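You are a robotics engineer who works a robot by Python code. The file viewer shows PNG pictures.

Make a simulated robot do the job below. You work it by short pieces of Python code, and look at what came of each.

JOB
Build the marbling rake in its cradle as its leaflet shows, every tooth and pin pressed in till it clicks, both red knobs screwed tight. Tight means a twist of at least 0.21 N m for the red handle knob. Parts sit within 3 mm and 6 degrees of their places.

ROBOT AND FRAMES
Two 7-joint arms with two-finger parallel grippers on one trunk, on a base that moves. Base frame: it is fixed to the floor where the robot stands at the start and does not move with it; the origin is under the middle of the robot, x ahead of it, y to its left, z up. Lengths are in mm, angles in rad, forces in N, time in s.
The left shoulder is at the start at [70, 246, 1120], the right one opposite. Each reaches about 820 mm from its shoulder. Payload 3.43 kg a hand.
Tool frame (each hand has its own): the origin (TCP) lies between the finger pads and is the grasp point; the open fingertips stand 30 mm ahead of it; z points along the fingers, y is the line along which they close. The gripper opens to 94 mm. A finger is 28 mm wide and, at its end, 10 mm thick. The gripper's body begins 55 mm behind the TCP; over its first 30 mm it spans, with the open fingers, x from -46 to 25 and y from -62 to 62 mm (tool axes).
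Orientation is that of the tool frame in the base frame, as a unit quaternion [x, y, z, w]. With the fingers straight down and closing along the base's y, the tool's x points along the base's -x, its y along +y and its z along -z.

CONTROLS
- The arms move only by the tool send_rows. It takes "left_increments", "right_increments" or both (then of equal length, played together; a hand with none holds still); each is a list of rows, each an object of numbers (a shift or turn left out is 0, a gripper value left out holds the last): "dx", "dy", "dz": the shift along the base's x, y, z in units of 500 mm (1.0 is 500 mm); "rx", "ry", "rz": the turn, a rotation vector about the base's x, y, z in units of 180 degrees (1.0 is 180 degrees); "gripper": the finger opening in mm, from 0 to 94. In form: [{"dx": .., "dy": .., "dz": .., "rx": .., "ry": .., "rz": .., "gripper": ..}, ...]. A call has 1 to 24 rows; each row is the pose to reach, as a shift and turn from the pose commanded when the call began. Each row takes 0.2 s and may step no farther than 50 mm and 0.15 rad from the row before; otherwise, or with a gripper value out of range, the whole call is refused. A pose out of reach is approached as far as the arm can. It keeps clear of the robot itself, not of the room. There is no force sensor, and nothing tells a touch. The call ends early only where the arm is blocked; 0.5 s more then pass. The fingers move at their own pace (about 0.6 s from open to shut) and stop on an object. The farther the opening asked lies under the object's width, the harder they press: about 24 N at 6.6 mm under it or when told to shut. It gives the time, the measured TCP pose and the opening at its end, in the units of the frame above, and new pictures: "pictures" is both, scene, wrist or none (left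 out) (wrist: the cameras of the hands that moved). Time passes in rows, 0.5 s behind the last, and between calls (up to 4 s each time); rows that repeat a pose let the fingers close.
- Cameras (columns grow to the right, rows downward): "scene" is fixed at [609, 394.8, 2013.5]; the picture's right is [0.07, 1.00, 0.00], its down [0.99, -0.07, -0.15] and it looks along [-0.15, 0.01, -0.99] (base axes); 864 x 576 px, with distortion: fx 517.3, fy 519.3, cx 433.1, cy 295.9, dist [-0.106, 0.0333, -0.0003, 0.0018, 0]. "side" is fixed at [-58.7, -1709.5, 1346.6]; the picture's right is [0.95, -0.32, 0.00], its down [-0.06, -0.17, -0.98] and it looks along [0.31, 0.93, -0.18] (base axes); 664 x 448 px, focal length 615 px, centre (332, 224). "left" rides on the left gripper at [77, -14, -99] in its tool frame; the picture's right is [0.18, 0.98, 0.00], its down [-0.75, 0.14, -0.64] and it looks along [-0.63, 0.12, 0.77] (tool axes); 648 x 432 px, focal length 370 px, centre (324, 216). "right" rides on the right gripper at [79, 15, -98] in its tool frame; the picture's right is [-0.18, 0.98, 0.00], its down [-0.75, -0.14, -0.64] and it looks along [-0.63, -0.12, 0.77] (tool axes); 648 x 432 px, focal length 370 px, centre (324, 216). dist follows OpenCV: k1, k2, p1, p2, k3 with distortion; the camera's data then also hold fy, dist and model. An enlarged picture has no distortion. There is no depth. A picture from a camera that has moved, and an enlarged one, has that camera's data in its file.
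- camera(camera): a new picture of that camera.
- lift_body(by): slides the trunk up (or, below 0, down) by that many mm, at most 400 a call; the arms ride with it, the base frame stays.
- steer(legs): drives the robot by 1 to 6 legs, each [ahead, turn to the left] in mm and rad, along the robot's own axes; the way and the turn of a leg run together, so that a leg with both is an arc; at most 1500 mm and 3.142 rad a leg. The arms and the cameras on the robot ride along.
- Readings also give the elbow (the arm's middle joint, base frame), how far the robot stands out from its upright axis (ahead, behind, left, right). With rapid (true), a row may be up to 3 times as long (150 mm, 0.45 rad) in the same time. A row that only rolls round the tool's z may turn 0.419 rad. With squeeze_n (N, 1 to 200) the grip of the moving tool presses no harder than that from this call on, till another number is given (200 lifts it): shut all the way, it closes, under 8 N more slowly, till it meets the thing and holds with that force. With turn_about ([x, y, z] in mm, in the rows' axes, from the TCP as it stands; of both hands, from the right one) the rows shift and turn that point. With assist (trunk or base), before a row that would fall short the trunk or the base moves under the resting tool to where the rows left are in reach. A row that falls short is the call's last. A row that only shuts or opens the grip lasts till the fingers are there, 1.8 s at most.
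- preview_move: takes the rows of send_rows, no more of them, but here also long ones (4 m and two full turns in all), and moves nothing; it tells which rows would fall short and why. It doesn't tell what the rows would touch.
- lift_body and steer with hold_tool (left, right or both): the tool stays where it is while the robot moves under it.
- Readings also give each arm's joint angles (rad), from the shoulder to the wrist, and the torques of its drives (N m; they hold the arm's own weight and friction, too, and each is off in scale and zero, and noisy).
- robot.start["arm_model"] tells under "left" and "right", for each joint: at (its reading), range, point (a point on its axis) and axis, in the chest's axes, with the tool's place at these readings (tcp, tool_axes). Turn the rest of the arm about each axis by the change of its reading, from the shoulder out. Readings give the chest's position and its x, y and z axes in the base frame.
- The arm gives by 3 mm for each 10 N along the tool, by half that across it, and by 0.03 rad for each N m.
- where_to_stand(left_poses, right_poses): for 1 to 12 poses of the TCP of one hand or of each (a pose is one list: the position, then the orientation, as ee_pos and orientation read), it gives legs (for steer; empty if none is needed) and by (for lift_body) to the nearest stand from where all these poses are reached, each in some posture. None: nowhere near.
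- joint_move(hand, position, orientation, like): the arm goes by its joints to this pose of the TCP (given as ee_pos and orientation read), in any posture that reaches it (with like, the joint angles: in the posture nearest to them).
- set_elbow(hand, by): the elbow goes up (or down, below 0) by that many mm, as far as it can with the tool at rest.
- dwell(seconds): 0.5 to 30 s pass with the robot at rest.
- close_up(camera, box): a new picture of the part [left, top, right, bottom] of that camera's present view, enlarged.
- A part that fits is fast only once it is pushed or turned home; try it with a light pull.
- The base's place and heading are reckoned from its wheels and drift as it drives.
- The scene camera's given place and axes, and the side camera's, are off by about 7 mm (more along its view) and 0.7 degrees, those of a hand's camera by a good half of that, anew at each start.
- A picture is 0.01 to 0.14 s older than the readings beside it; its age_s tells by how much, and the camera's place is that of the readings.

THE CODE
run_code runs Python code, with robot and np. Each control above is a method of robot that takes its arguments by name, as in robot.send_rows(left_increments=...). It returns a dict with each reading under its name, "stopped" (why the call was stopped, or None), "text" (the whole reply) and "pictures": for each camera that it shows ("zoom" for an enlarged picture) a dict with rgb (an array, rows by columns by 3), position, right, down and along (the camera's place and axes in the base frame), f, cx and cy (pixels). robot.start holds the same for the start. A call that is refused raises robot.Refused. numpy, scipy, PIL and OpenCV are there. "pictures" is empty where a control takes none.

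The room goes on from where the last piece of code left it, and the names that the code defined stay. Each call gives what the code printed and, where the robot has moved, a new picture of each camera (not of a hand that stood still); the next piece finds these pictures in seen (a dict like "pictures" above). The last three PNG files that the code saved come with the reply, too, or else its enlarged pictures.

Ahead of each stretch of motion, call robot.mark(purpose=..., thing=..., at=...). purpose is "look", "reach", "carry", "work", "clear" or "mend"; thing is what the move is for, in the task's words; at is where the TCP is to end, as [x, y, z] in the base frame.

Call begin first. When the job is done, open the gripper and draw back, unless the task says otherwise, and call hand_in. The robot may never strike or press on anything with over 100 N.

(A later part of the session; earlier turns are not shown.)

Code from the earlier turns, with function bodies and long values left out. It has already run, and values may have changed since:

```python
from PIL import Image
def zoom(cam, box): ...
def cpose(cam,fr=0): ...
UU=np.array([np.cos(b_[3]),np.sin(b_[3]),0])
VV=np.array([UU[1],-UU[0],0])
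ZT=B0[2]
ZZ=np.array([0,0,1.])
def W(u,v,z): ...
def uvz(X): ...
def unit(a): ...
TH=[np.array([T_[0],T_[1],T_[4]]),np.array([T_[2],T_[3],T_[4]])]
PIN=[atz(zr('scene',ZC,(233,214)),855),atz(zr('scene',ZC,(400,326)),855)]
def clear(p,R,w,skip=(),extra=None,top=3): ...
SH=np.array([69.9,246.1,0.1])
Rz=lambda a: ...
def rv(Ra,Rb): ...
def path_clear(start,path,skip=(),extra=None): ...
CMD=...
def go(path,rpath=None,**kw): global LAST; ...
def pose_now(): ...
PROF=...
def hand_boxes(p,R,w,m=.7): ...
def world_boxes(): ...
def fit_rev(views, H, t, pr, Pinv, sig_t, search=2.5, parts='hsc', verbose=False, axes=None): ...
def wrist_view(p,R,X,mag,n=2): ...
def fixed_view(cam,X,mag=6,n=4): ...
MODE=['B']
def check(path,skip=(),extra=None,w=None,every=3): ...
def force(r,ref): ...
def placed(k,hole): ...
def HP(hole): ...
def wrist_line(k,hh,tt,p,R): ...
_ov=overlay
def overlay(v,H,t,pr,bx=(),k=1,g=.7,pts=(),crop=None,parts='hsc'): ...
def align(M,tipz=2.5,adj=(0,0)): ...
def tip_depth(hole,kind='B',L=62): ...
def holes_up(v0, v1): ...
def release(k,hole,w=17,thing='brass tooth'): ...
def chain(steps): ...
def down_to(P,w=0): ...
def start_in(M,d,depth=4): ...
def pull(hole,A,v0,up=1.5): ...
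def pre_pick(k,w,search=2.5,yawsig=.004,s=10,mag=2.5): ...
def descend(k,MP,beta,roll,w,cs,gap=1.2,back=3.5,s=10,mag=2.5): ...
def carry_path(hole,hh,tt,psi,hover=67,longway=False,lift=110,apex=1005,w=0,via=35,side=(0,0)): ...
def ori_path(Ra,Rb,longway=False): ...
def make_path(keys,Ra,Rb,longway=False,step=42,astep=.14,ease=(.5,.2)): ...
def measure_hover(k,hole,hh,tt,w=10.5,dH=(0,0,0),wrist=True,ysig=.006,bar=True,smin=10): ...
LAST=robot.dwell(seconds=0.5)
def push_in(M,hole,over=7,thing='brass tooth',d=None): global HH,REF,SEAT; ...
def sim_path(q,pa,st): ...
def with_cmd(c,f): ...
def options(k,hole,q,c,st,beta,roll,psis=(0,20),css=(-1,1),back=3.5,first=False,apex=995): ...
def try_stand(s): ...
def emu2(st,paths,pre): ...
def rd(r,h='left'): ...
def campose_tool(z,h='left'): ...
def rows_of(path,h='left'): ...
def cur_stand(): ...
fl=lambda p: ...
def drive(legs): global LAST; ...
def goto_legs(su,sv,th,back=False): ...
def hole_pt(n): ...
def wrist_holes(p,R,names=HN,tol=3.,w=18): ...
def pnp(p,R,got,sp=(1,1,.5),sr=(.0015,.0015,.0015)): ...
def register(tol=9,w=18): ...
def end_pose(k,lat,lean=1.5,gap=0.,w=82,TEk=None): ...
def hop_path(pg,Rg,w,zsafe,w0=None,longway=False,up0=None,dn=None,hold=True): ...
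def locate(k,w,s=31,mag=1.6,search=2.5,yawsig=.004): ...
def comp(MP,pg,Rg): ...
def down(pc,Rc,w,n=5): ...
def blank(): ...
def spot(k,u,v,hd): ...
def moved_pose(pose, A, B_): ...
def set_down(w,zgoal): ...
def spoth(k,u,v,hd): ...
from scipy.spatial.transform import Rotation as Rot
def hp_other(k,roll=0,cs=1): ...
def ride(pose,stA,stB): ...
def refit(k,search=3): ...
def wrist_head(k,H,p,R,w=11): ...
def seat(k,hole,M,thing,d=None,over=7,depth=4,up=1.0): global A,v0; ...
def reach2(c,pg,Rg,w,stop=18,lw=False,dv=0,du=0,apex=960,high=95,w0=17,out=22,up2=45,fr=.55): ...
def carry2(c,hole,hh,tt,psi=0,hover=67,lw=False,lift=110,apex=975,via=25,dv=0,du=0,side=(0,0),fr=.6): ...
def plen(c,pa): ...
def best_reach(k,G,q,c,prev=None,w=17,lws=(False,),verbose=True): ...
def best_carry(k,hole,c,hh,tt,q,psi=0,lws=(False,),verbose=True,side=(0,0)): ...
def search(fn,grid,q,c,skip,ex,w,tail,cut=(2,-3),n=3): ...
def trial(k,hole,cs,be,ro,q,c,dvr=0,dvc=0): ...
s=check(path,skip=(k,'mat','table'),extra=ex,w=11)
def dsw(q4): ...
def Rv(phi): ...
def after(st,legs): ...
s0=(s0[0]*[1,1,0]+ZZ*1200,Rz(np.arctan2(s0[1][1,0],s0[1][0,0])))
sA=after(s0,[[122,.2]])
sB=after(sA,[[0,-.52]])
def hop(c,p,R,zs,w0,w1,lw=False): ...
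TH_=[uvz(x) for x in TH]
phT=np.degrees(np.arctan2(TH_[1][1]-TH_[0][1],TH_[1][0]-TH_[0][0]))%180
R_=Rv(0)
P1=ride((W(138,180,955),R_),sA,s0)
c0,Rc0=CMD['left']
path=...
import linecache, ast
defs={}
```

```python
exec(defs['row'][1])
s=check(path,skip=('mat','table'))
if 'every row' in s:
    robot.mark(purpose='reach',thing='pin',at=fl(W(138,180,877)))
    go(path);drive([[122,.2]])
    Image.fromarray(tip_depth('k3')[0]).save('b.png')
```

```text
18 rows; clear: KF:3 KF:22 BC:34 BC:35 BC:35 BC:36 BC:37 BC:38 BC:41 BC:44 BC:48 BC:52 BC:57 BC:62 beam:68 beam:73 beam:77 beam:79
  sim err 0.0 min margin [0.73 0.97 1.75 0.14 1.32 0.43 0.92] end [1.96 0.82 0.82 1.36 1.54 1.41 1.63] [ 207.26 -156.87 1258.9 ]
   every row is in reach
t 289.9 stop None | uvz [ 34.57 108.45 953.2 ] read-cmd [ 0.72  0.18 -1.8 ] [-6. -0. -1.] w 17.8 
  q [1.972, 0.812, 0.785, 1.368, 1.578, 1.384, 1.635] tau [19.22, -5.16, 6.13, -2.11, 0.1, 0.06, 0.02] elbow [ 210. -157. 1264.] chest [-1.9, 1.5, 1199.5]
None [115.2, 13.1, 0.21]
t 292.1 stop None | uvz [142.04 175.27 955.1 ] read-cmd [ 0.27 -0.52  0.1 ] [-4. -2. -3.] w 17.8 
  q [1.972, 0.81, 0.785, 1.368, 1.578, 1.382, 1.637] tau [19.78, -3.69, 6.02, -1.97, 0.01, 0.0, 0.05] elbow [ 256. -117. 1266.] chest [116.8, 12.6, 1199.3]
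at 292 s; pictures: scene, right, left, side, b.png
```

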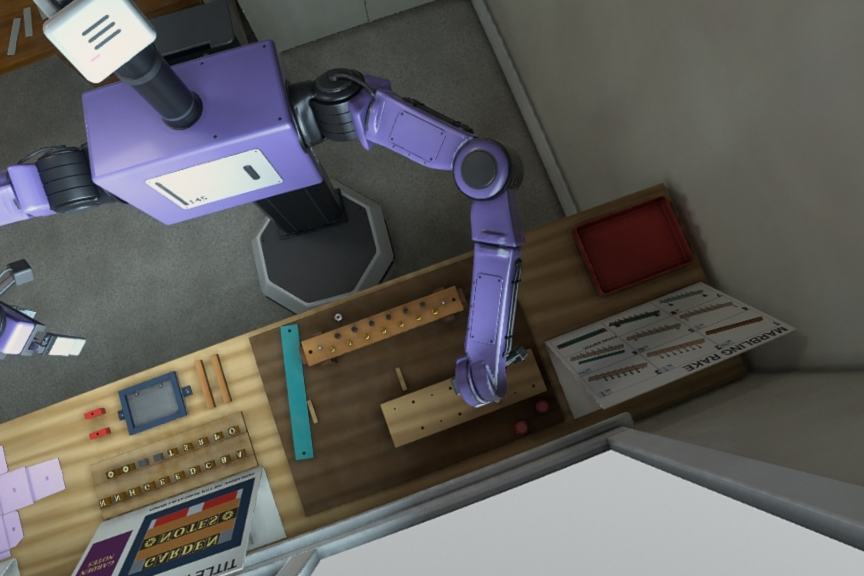

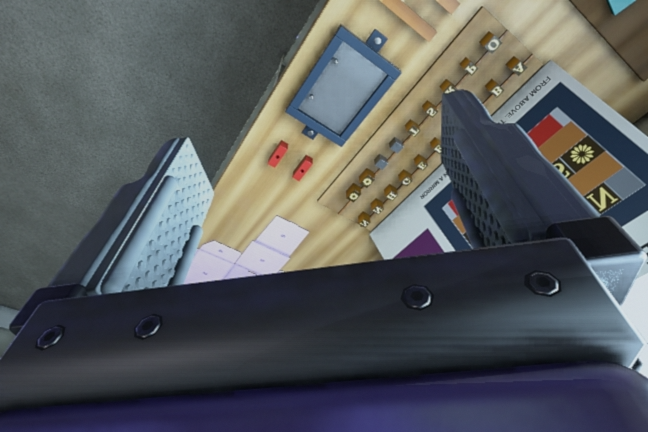

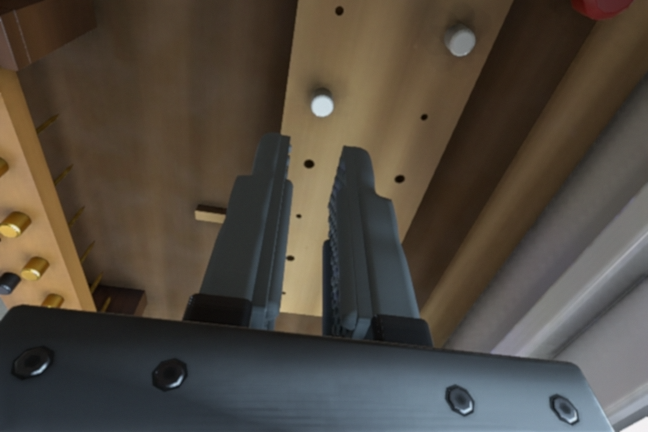

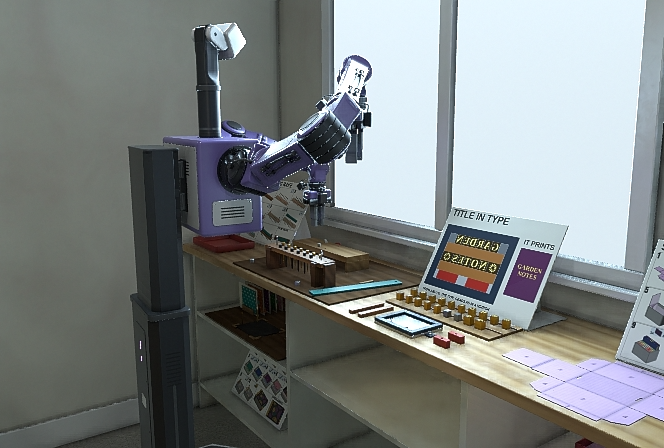

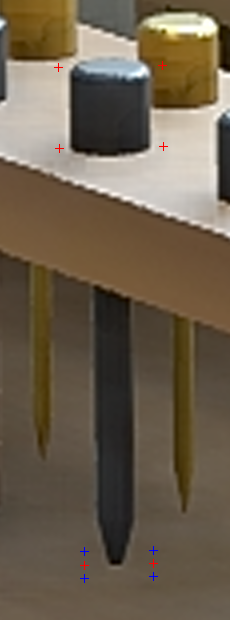

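```python
register(tol=7,w=18);register(tol=2.5,w=18)
p,R=pose_now();got=wrist_holes(p,R,tol=2.5,w=18);p2,R2=pnp(p,R,got)
MODE[0]='K'
for i in (0,1):
    H=PIN[i]-ZZ*6;v=wrist_view(p2,R2,H,5);bx=hand_boxes(p2,R2,18)
    H2,t2,q=fit_rev([(v,bx)],H,-ZZ,PROF['P'],np.diag([1/2,1/2,1/.1]),np.array([.001,.001]),search=2,parts='h');print(i,uvz(H2),H2-H,q)
    Image.fromarray(overlay(v,H2,t2,PROF['P'],bx,parts='h')).save('ab'[i]+'.png')
```

```text
pnp ['ra2', 'ra3', 'ra5', 'rb2', 'rb3'] shift [ 0.2  -0.03 -0.15] rot mrad [ 0.2 -0.  -0.5] rms 0.1
shoulder [  79.3  -340.25 1199.33] base [-159.73 -431.42 1199.3 ]
pnp ['ra2', 'ra3', 'ra5', 'rb2', 'rb3'] shift [ 0.   -0.   -0.15] rot mrad [0.1 0.  0. ] rms 0.09
shoulder [  79.29 -340.25 1199.33] base [-159.74 -431.41 1199.3 ]
pnp ['ra2', 'ra3', 'ra5', 'rb2', 'rb3'] shift [ 0.    0.   -0.15] rot mrad [0.2 0.  0. ] rms 0.1
0 [137.76 180.07 848.92] [ 0.04 -0.07  0.01] (36, 0.2)
1 [181.84 240.16 848.93] [0.15 0.4  0.02] (35, 0.36)
at 292 s; pictures: a.png, b.png
```

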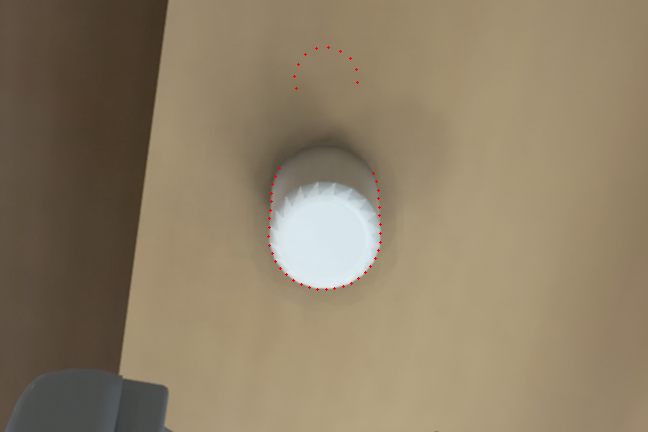

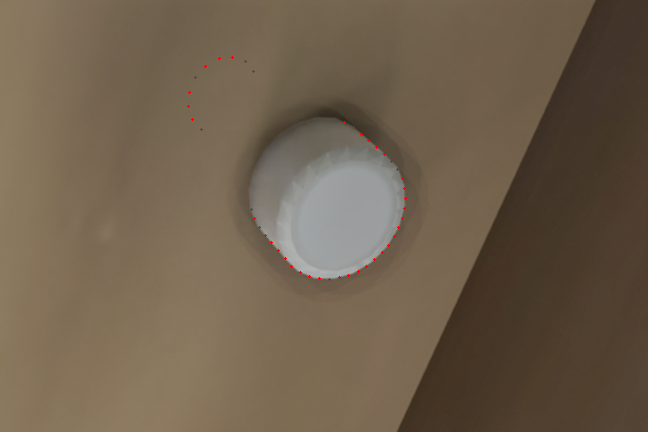

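```python
def vdown(pg,Rg,w,MP=None,steps=(.62,.3,.1),hold=1):
    MP=pose_now() if MP is None else MP
    pc,Rc=comp(MP,pg,Rg);c0=CMD['left'][0];dz=c0[2]-pc[2]
    path=[(pc+ZZ*dz*s,Rc,w) for s in steps]+[(pc,Rc,w)]*(1+hold)
    path[0]=(path[0][0]*.8+(c0-ZZ*dz*(1-steps[0]))*.2,Rc,w)
    return go(path)
def head_in_tool(H,w,prof='P',search=2):
    p,R=pose_now();MODE[0]='K';v=wrist_view(p,R,H,4);bx=hand_boxes(p,R,w)
    H2,t2,q=fit_rev([(v,bx)],H,-ZZ,PROF[prof],np.diag([1/2,1/2,1/.1]),np.array([.001,.001]),search=search,parts='h')
    Image.fromarray(overlay(v,H2,t2,PROF[prof],bx,parts='h')).save('a.png');h=R.T@(H2-p);print('head in tool',h,'by readings',R.T@(H-p),q);return p,R,h
Hp=PIN[0]-ZZ*6;pg=Hp+ZZ*27.2
vdown(pg,Rv(0),18,(p2,R2));p,R,h=head_in_tool(Hp,17.7)
```

```text
t 293.3 stop None | uvz [137.86 179.33 877.3 ] read-cmd [-0.39 -1.2   0.49] [-8. -4.  1.] w 17.8 
  q [1.77, 0.747, 0.819, 1.255, 1.609, 1.23, 1.672] tau [20.25, -2.82, 5.77, -2.07, 0.09, -0.11, 0.06] elbow [ 239.  -99. 1225.] chest [116.4, 12.4, 1199.3]
head in tool [-0.1  -0.65 27.92] by readings [-0.03 -0.09 27.93] (29, 0.36)
at 293 s; pictures: scene, left, side, a.png
```

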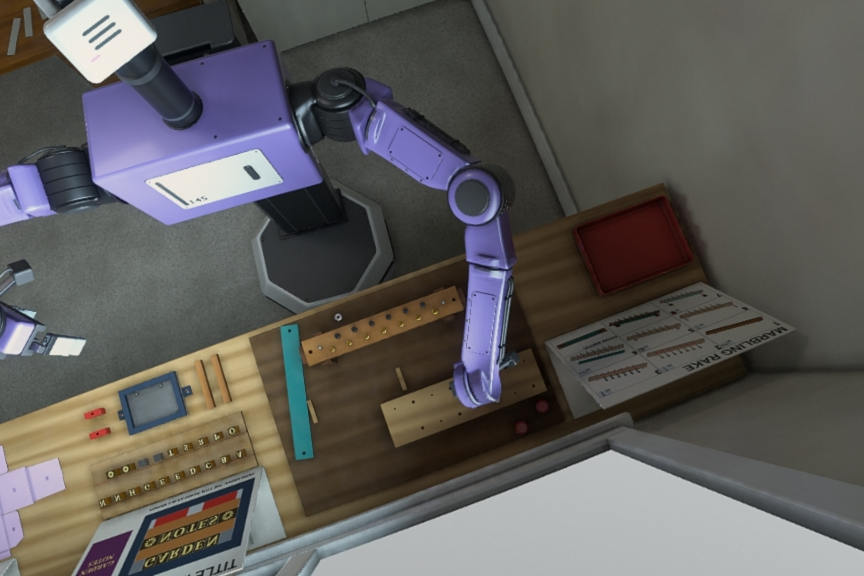

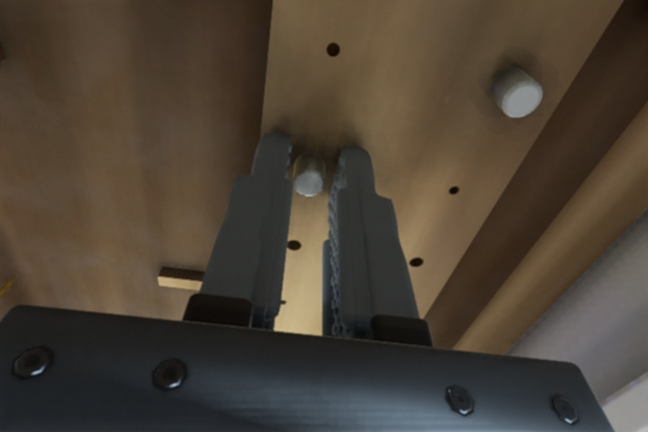

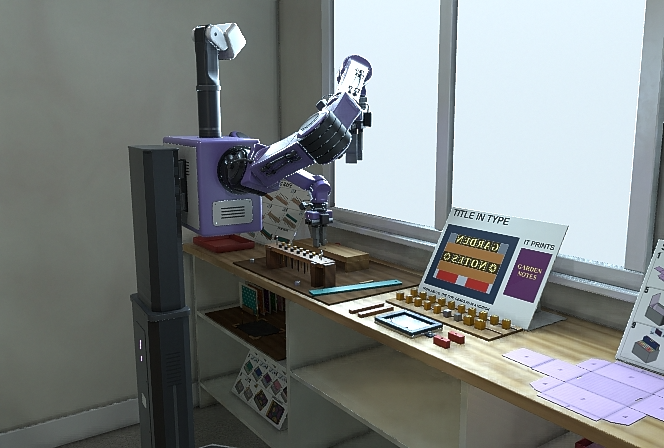

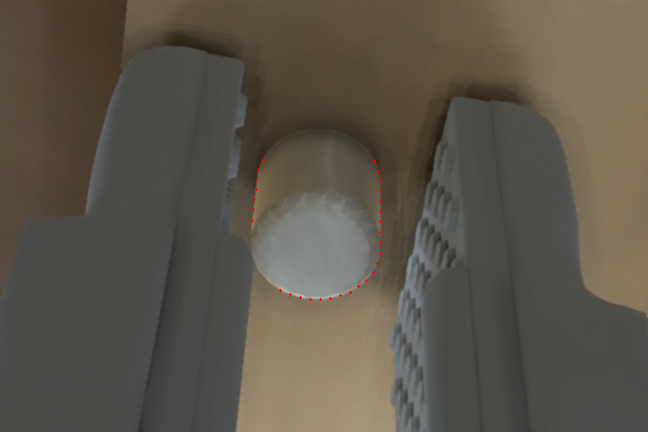

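```python
pc,Rc=CMD['left'];REFG=LAST;go([(pc,Rc,0)]);print('F',force(LAST,REFG))
p,R=pose_now();HH=R.T@(Hp-p)*[1,0,1];TT=R.T@(-ZZ);TT=unit(TT*[1,0,1]);print(HH,TT)
def pinpts(hh,tt): 
    a=unit(np.cross(tt,[0,1,0]));b=np.cross(tt,a)
    return np.array([hh+tt*s+rr*(np.cos(x)*a+np.sin(x)*b) for s,rr in [(-6,6),(6,6),(15,4),(25,4),(35,4),(43,4),(50,1.6)] for x in np.arange(6)*np.pi/3])
def vpath(pg,Rg,w,up,apex,dn,w0=None,off=(0,0),lw=False,first=(),hold=True):
    c0,Rc0=CMD['left'];w0=w if w0 is None else w0;a=c0+ZZ*up;b=pg+ZZ*dn;mid=(a+b)/2+off[0]*UU+off[1]*VV;mid[2]=apex
    keys=[(c0,0,0,w0)]+[(c0+ZZ*f,0,0,w0) for f in first]+[(a,0,0,w0),(mid,.5,.5,w),(b,1,1,w),(pg+ZZ*dn*.4,1,1,w),(pg,1,1,w)]
    pa=make_path(keys,Rc0,Rg,lw);return pa+([pa[-1]] if hold else [])
def vins(X,hh,tt,phi,h):
    # hand pose that puts the part's axis upright over X, its centre h above X
    R0=Rv(phi);ax=np.cross(R0@tt,-ZZ);R=Rot.from_rotvec(ax).as_matrix()@R0;return X+ZZ*h-R@hh,R
pb,Rb=vins(HP('P0'),HH,TT,0,56)
path=vpath(pb,Rb,0,up=62,apex=990,dn=22,off=(-20,30),first=(20,45))
s=check(path,skip=('pin0','mat','table'),extra=pinpts(HH,TT),w=11);blank()
```

```text
t 293.9 stop None | uvz [138.55 180.16 876.6 ] read-cmd [ 0.21 -0.3  -0.21] [-1. -1.  2.] w 11.0 
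  q [1.772, 0.744, 0.813, 1.258, 1.602, 1.229, 1.681] tau [21.77, -3.17, 5.6, -2.07, -0.18, -0.24, 0.08] elbow [ 239. -103. 1223.] chest [116.2, 12.9, 1199.5]
F [-0.5 -0.7 -0.6]
[-1.43 -0.   27.57] [-0. -0.  1.]
14 rows; clear: rack:-9 rack:-5 rack:22 rack:35 rack:47 rack:61 rack:76 beam:62 BE:41 stud-1:20 stud-1:11 beam:14 beam:6 beam:6
  sim err 0.0 min margin [0.94 0.74 1.52 0.66 1.27 1.48 0.35] end [1.94 0.34 1.04 1.85 1.46 1.31 2.65] [ 127.68  -67.41 1287.17]
   every row is in reach
at 294 s; pictures: scene, left, side, a.png
```

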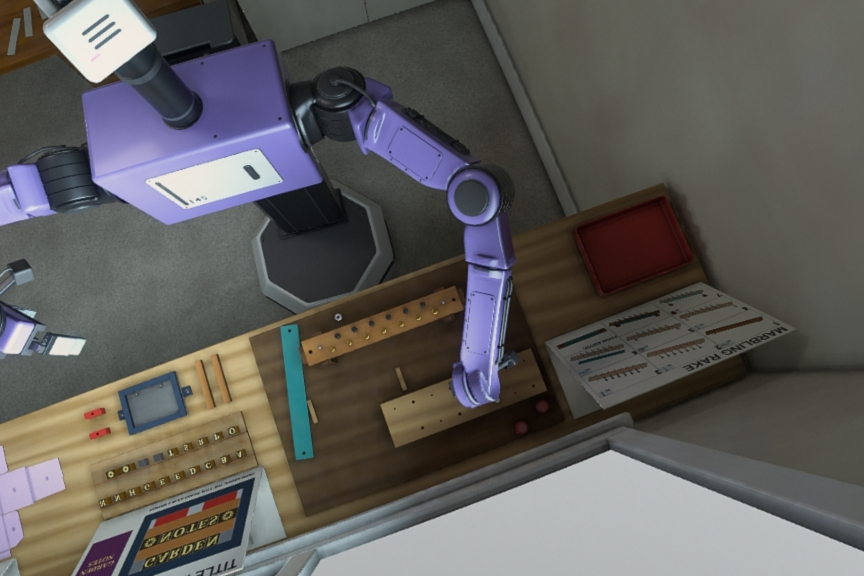

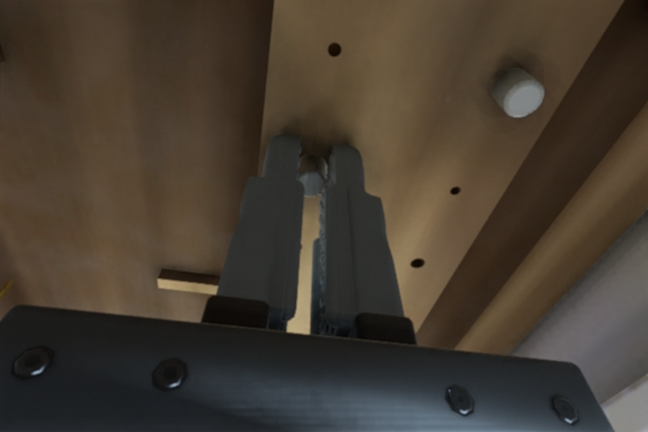

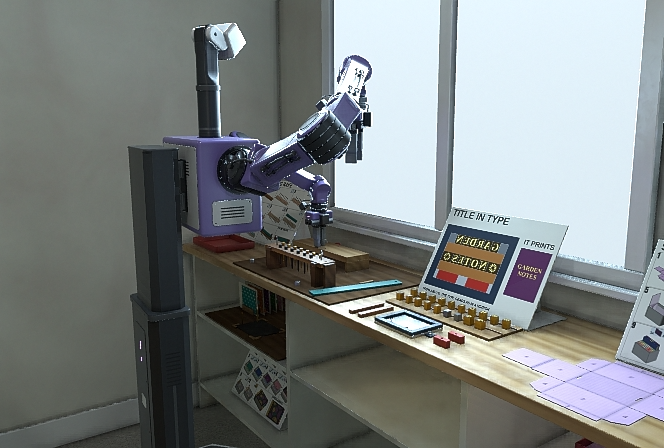

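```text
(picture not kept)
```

```python
def vcarry(pg,Rg,w,lift,apex,dn,off=(0,0),w0=None,lw=False):
    c0,Rc0=CMD['left'];w0=w if w0 is None else w0;pre=[(c0+ZZ*f,Rc0,w0) for f in lift];a=pre[-1][0] if pre else c0
    b=pg+ZZ*dn;mid=(a+b)/2+off[0]*UU+off[1]*VV;mid[2]=apex
    keys=[(a,0,0,w0),(a+ZZ*10+(mid-a)*[.08,.08,0],.03,.03,w0),(mid,.5,.5,w),(b,1,1,w),(pg+ZZ*dn*.4,1,1,w),(pg,1,1,w)]
    pa=pre+make_path(keys,Rc0,Rg,lw);return pa+[pa[-1]]
path=vcarry(pb,Rb,0,(12,34,56),992,30,off=(-50,40))
print([uvz(x[0]).round().tolist() for x in path])
s=check(path,skip=('pin0','mat','table'),extra=pinpts(HH,TT),w=11)
```

```text
[[139.0, 180.0, 889.0], [139.0, 180.0, 911.0], [139.0, 180.0, 933.0], [121.0, 176.0, 941.0], [83.0, 166.0, 953.0], [45.0, 157.0, 963.0], [7.0, 147.0, 973.0], [-30.0, 133.0, 981.0], [-65.0, 113.0, 986.0], [-96.0, 88.0, 989.0], [-123.0, 57.0, 988.0], [-148.0, 26.0, 985.0], [-166.0, 2.0, 979.0], [-168.0, -0.0, 963.0], [-168.0, -0.0, 955.0], [-168.0, -0.0, 955.0]]
16 rows; clear: rack:-7 rack:-8 rack:1 rack:16 rack:26 rack:37 rack:48 rack:59 rack:72 beam:71 BE:47 stud-1:22 stud-1:16 beam:14 beam:6 beam:6
  sim err 0.0 min margin [0.95 0.73 1.52 0.66 1.26 1.47 0.35] end [1.94 0.33 1.04 1.85 1.47 1.31 2.65] [ 127.15  -67.64 1288.17]
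   every row is in reach
at 294 s; pictures: scene, side
```

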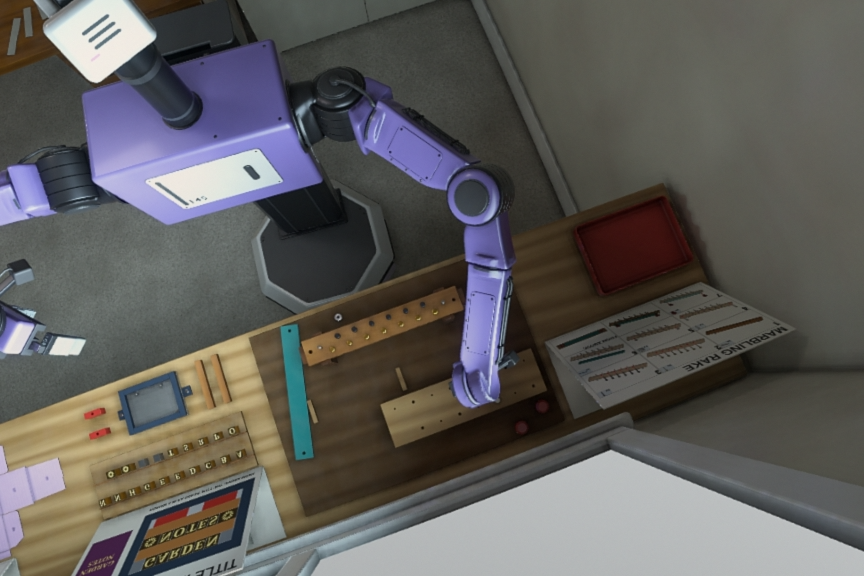

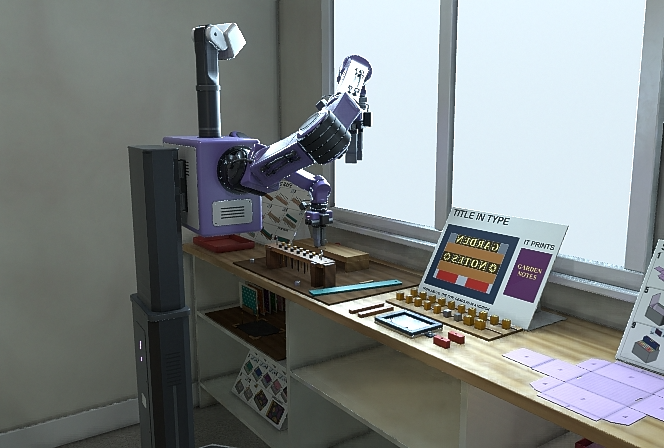

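```python
path=vcarry(pb,Rb,0,(12,38,66),995,34,off=(-50,40))
s=check(path,skip=('pin0','mat','table'),extra=pinpts(HH,TT),w=11)
robot.mark(purpose='carry',thing='pin',at=fl(pb-ZZ*50))
go(path)
def pin_measure(hole,hh,tt,w=11):
    p,R=pose_now();Hc=HP(hole);pr=PROF['P'];MODE[0]='U';H=p+R@hh;t=R@tt
    print('readings: tip-hole',uvz(H+50*t)-uvz(Hc),'pose-cmd',p-CMD['left'][0],(rv(CMD['left'][1],R)*1000).round(1))
    vw=wrist_view(p,R,H+42*t,3.2);vs=fixed_view('side',H+30*t);bx=hand_boxes(p,R,w+1)+world_boxes()
    H2,t2,q=fit_rev([(vw,bx),(vs,bx)],H,t,pr,np.diag([1/.8,1/.8,1/.6]),np.array([.02,.02]),search=1.2,parts='sc')
    tip=H2+50*t2;print('fit: head-hole',uvz(H2)-uvz(Hc),'tip-hole',uvz(tip)-uvz(Hc),q)
    dn=np.array([tip[0],tip[1],ZT]);pts=[(Hc,(0,0,255)),(tip,(0,160,0)),(dn,(255,0,255))]
    ring=[(Hc+4.25*(np.cos(a)*UU+np.sin(a)*VV),(0,0,255)) for a in np.arange(4)*np.pi/2]
    A=_ov(vs,H2,t2,pr,bx,4,.9,pts,(H2+30*t2,260,640),'hsc');B_=_ov(vw,H2,t2,pr,bx,2,.8,pts+ring,(H2+42*t2,500,640),'sc')
    Image.fromarray(np.hstack([A,B_])).save('a.png')
    return dict(p=p,R=R,H=H2,t=t2,Hc=Hc,hh=R.T@(H2-p),tt=R.T@t2,vw=vw,vs=vs)
M=pin_measure('P0',HH,TT)
```

```text
16 rows; clear: rack:-7 rack:-6 rack:8 rack:26 rack:36 rack:45 rack:54 rack:65 rack:77 beam:71 BE:47 stud-1:21 stud-1:16 beam:14 beam:6 beam:6
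  sim err 0.0 min margin [0.94 0.73 1.51 0.66 1.26 1.46 0.35] end [1.94 0.33 1.04 1.85 1.47 1.31 2.65] [ 127.11  -67.65 1288.24]
   every row is in reach
t 297.4 stop None | uvz [-169.24   -3.22  953.7 ] read-cmd [-2.41 -1.68 -0.94] [-6. -4. -3.] w 11.0 
  q [1.965, 0.325, 1.012, 1.861, 1.492, 1.264, 2.663] tau [17.1, 0.59, 5.96, -1.4, -0.06, -0.11, 0.09] elbow [ 125.  -68. 1295.] chest [115.9, 12.6, 1200.5]
readings: tip-hole [-1.36 -2.71  5.14] pose-cmd [-2.56 -1.62 -0.87] [-5.9 -4.6 -3.7]
fit: head-hole [-0.54 -2.81 54.08] tip-hole [ 2.07 -2.82  4.15] (98, 0.73)
at 297 s; pictures: scene, left, side, a.png
```

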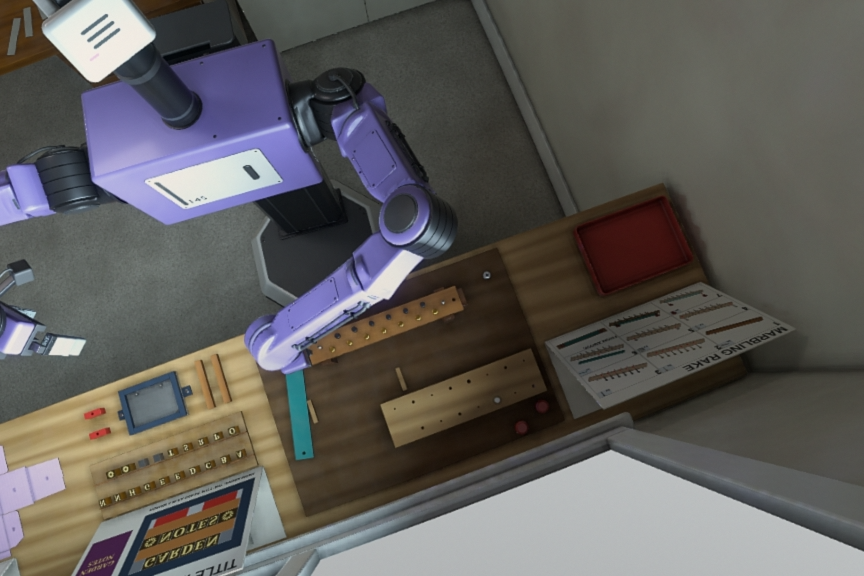

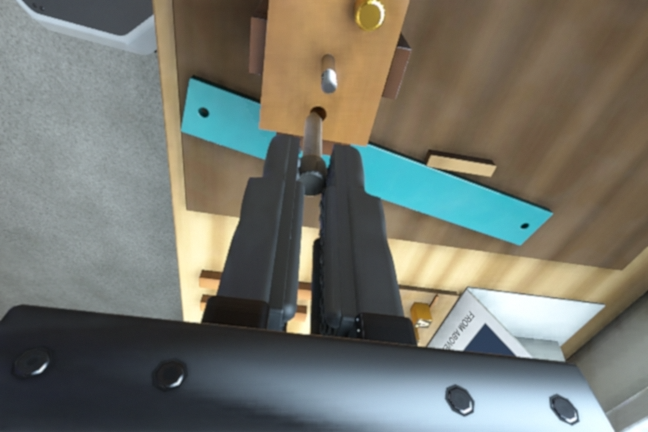

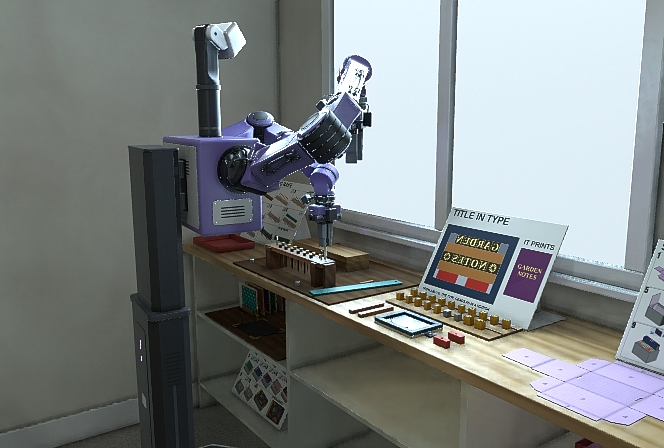

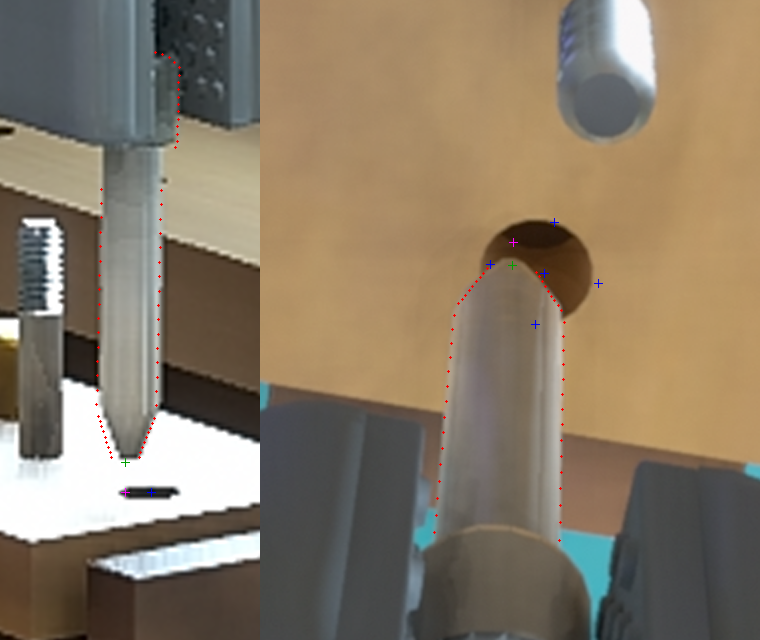

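```python
c0,Rc=CMD['left'];REF=LAST;dd=-1.4*UU+2.3*VV;robot.mark(purpose='work',thing='pin',at=fl(c0+dd-ZZ*49))
go([(c0+dd,Rc,0),(c0+dd-ZZ*3,Rc,0),(c0+dd-ZZ*9,Rc,0)]);print('F',force(LAST,REF))
HH=np.array([0,0,27.6]);TT=unit(np.array([.015,0,1]));M=pin_measure('P0',HH,TT)
```

```text
t 298.5 stop None | uvz [-169.03    0.92  945.3 ] read-cmd [-1.11  0.39 -0.34] [-6. -4. -6.] w 11.0 
  q [1.946, 0.316, 1.005, 1.838, 1.487, 1.255, 2.658] tau [17.38, 1.45, 5.9, -1.55, -0.08, -0.11, 0.06] elbow [ 125.  -66. 1288.] chest [116.0, 12.8, 1200.5]
F [-0.4 -0.4 -0.5]
readings: tip-hole [ 0.72  1.37 -3.05] pose-cmd [-1.21  0.01 -0.03] [-6.5 -4.9 -4.3]
fit: head-hole [-0.83  1.42 48.17] tip-hole [ 0.13  1.33 -1.83] (92, 0.64)
at 298 s; pictures: scene, left, side, a.png
```

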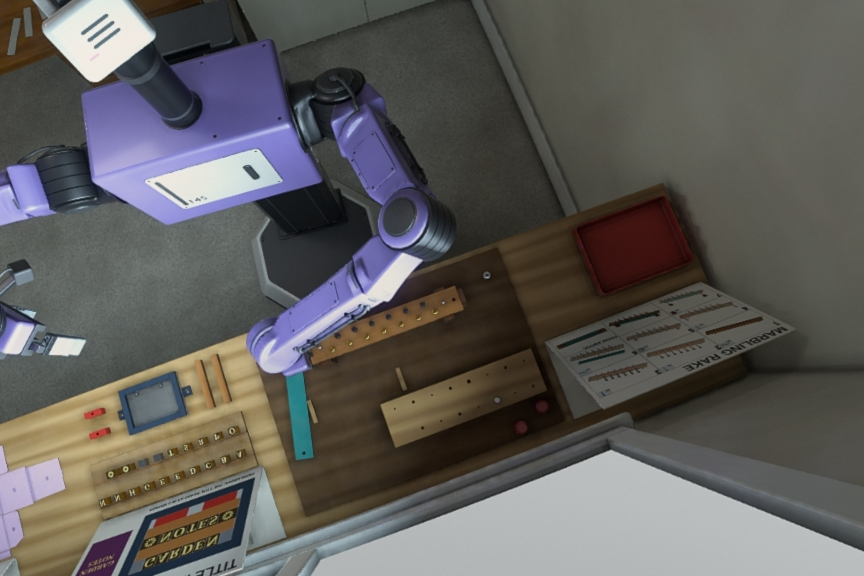

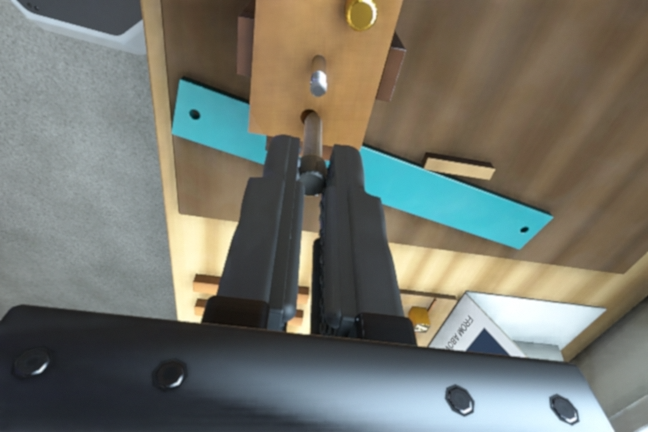

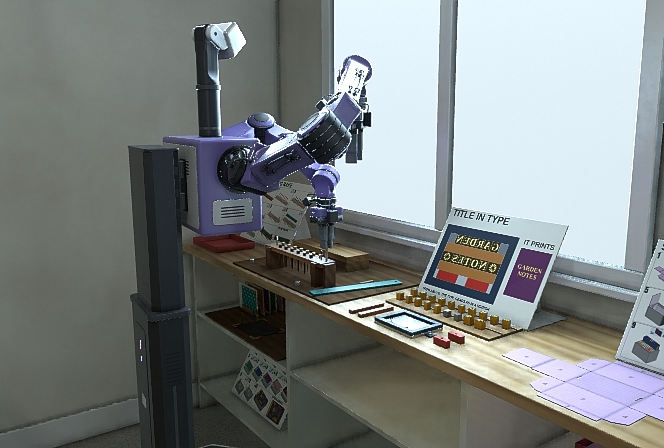

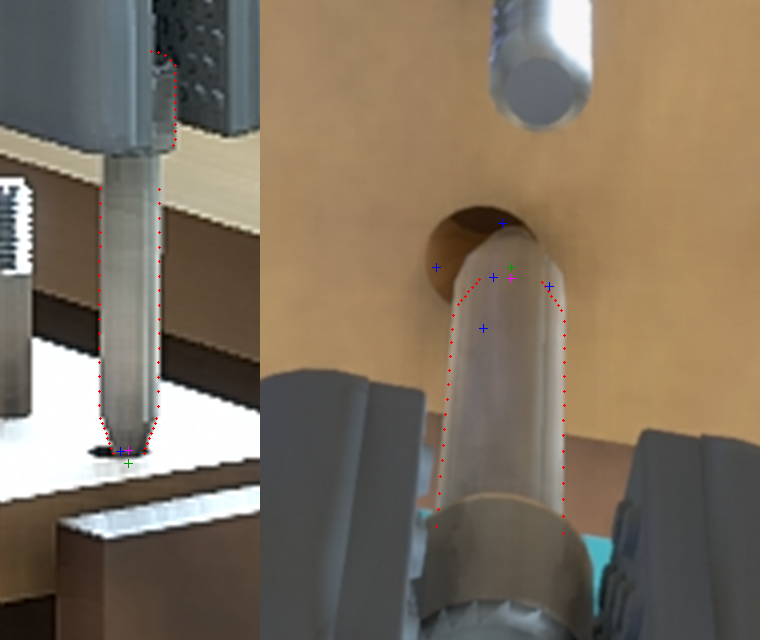

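```python
c0,Rc=CMD['left'];p,R=pose_now();dd=-0.2*UU-1.5*VV
h=p[2]-27.6-6-ZT;print('head underside above bar',h);SEAT=c0+dd-ZZ*h
go([(c0+dd-ZZ*1,Rc,0),(c0+dd-ZZ*6,Rc,0),(c0+dd-ZZ*16,Rc,0),(SEAT+ZZ*9,Rc,0),(SEAT+ZZ*5,Rc,0)]);print('F',force(LAST,REF))
p,R=pose_now();print('underside',p[2]-33.6-ZT,uvz(p)-uvz(HP('P0')))
def side_look(X,w=300,h=420,pts=(),k=4):
    vs=fixed_view('side',X,6,6);return overlay(vs,None,None,None,(),k,.85,pts,(X,w,h)),vs
def marks(X,zs,s=9):
    a=unit(np.cross(ZZ,cpose('side')[0]-X));return [(X+a*q+ZZ*z,(255,0,0)) for q in(-s,s) for z in zs]
A,v0=side_look(HP('P0')+ZZ*8,pts=marks(HP('P0'),(0,12)));Image.fromarray(A).save('a.png')
```

```text
head underside above bar 40.94834803873198
t 300.0 stop None | uvz [-169.64   -0.52  911.  ] read-cmd [-0.93  0.01  1.31] [-5. -7.  0.] w 11.0 
  q [1.876, 0.288, 0.972, 1.813, 1.438, 1.196, 2.709] tau [14.56, -0.71, 4.89, -0.75, 0.02, -0.41, 0.11] elbow [ 117.  -62. 1272.] chest [115.4, 12.9, 1200.5]
F [2.  0.8 6.5]
underside 5.894447571373576 [-0.17 -0.65 39.49]
at 300 s; pictures: scene, left, side, a.png
```

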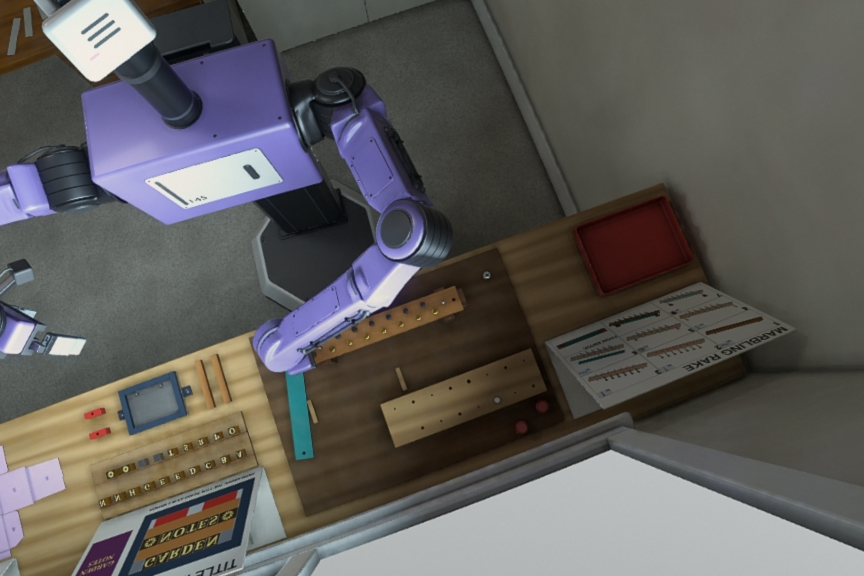

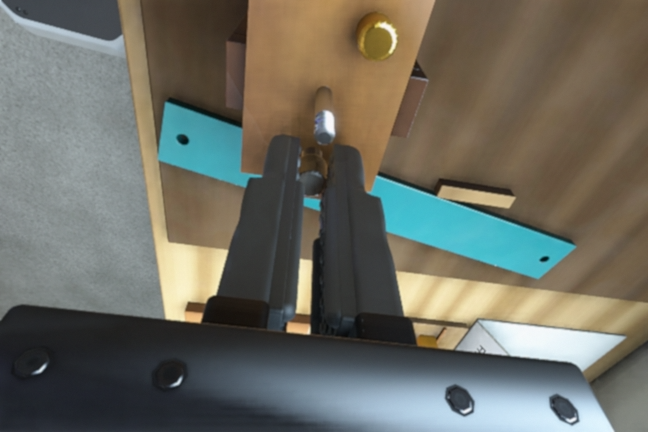

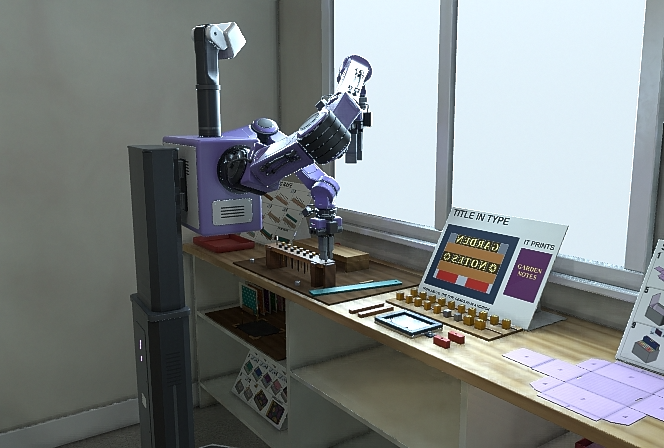

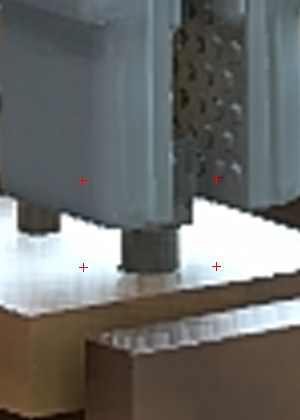

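```python
Rc=CMD['left'][1]
go([(SEAT+ZZ*1,Rc,0),(SEAT-ZZ*3,Rc,0),(SEAT-ZZ*6.5,Rc,0),(SEAT-ZZ*6.5,Rc,0)]);print('F',force(LAST,REF))
p,R=pose_now();print('underside',p[2]-33.6-ZT,uvz(p)-uvz(HP('P0')))
A,v0=side_look(HP('P0')+ZZ*8,pts=marks(HP('P0'),(0,12)))
z=zoom('left',[250,110,400,210]);Image.fromarray(np.hstack([A,z['rgb'][:420]])).save('a.png')
```

```text
t 300.9 stop None | uvz [-171.13   -0.76  904.5 ] read-cmd [-0.73 -1.49  6.31] [-2. -7.  0.] w 11.0 
  q [1.861, 0.279, 0.965, 1.801, 1.428, 1.187, 2.716] tau [10.77, -1.32, 3.24, 0.03, 0.06, -0.87, 0.09] elbow [ 114.  -58. 1264.] chest [115.5, 12.7, 1200.1]
F [ 4.7  1.5 16. ]
underside 0.19778485628603448 [-0.67 -0.52 33.8 ]
at 301 s; pictures: scene, left, side, a.png
```

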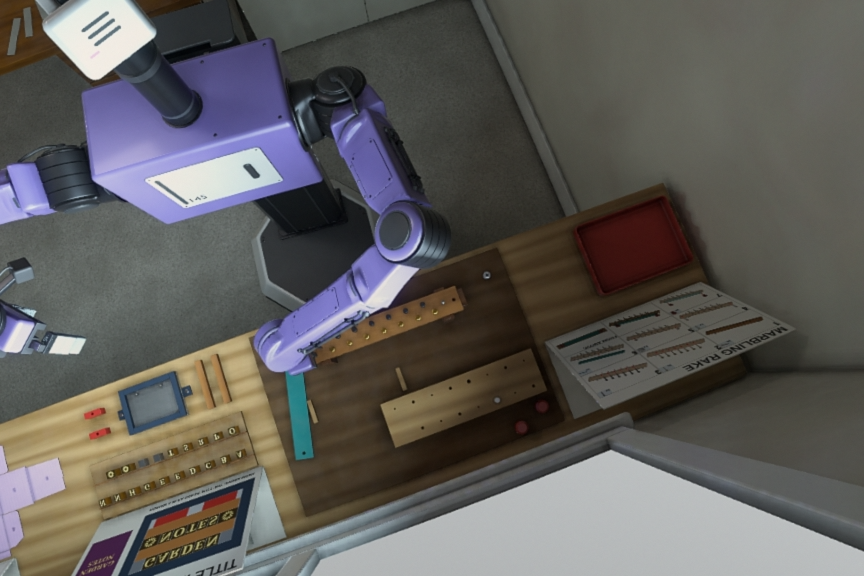

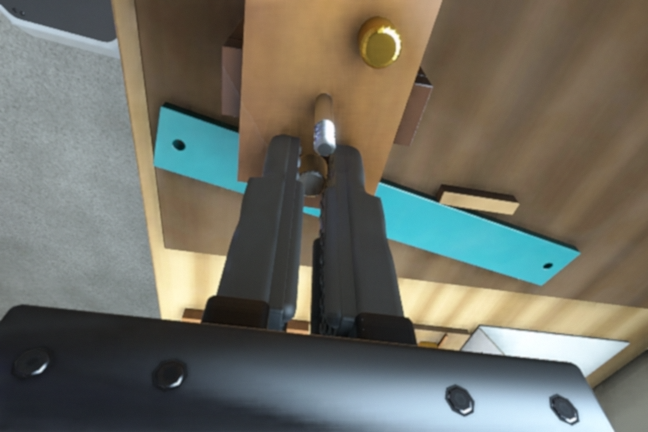

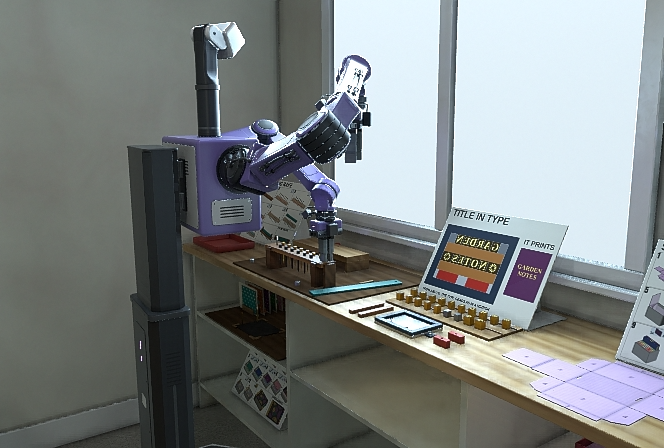

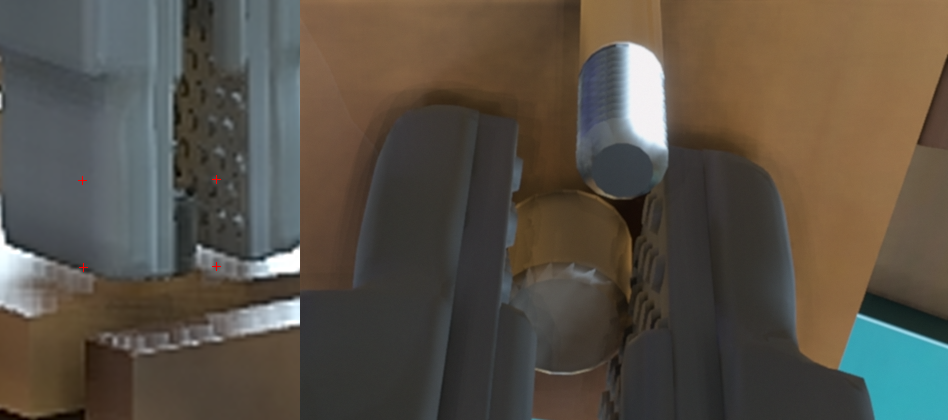

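```python
go([(SEAT-ZZ*2,Rc,0),(SEAT+ZZ*2.5,Rc,0),(SEAT+ZZ*2.5,Rc,0)]);print('F',force(LAST,REF))
p,R=pose_now();print('underside',p[2]-33.6-ZT,uvz(p)-uvz(HP('P0')))
B_,v1=side_look(HP('P0')+ZZ*8,pts=marks(HP('P0'),(0,12)))
z=zoom('left',[250,110,400,210]);Image.fromarray(np.hstack([A,B_,z['rgb'][:420]])).save('a.png')
```

```text
t 301.6 stop None | uvz [-170.41    0.29  903.2 ] read-cmd [ 0.07 -0.49 -3.99] [-7. -3. -3.] w 11.0 
  q [1.862, 0.284, 0.969, 1.805, 1.433, 1.187, 2.71] tau [19.93, 1.56, 7.37, -1.49, -0.05, -0.24, 0.03] elbow [ 112.  -58. 1267.] chest [117.5, 12.6, 1200.6]
F [ 0.1 -0.1 -5.3]
underside -1.1276835961809866 [-0.24  0.35 32.47]
at 302 s; pictures: scene, side, a.png
```

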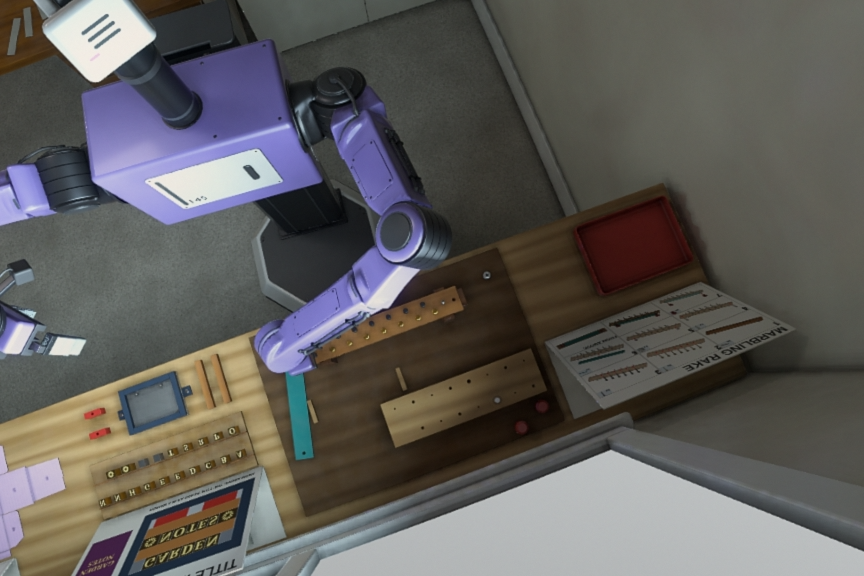

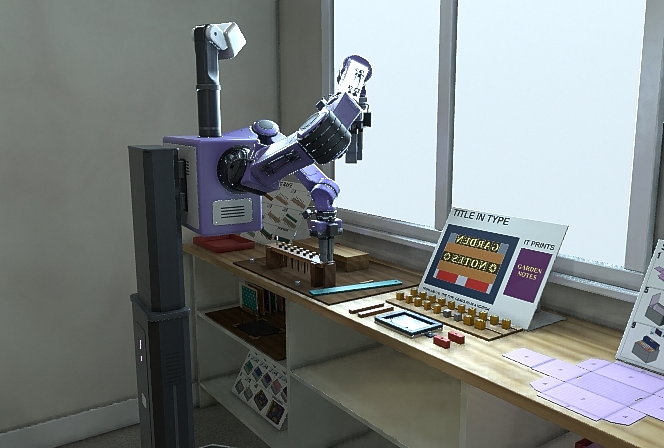

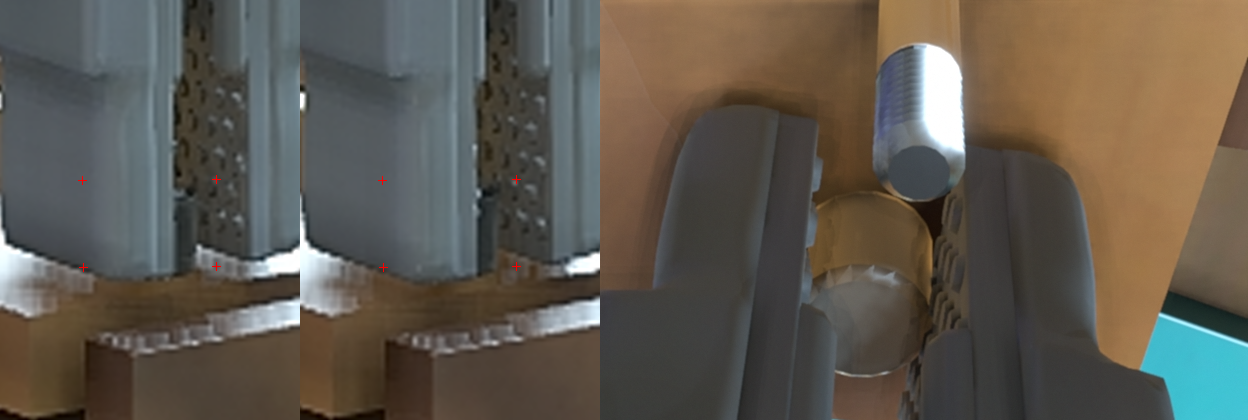

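```python
go([(SEAT+ZZ*5.5,Rc,0),(SEAT+ZZ*5.5,Rc,0)]);print('F',force(LAST,REF))
p,R=pose_now();print('underside',p[2]-33.6-ZT,uvz(p)-uvz(HP('P0')))
B_,v1=side_look(HP('P0')+ZZ*8,pts=marks(HP('P0'),(0,12)))
z=zoom('left',[250,110,400,210]);Image.fromarray(np.hstack([A,B_,z['rgb'][:420]])).save('a.png')
```

```text
t 302.1 stop None | uvz [-170.29    0.96  908.1 ] read-cmd [ 0.67 -0.19 -2.09] [-7. -6. -4.] w 11.0 
  q [1.868, 0.29, 0.97, 1.808, 1.435, 1.19, 2.707] tau [19.82, 1.34, 7.16, -0.98, 0.05, -0.1, 0.05] elbow [ 115.  -62. 1268.] chest [117.5, 12.5, 1200.9]
F [-0.5  0.7 -5.3]
underside 3.3588987896991966 [-0.48  0.95 36.96]
at 302 s; pictures: scene, left, side, a.png
```

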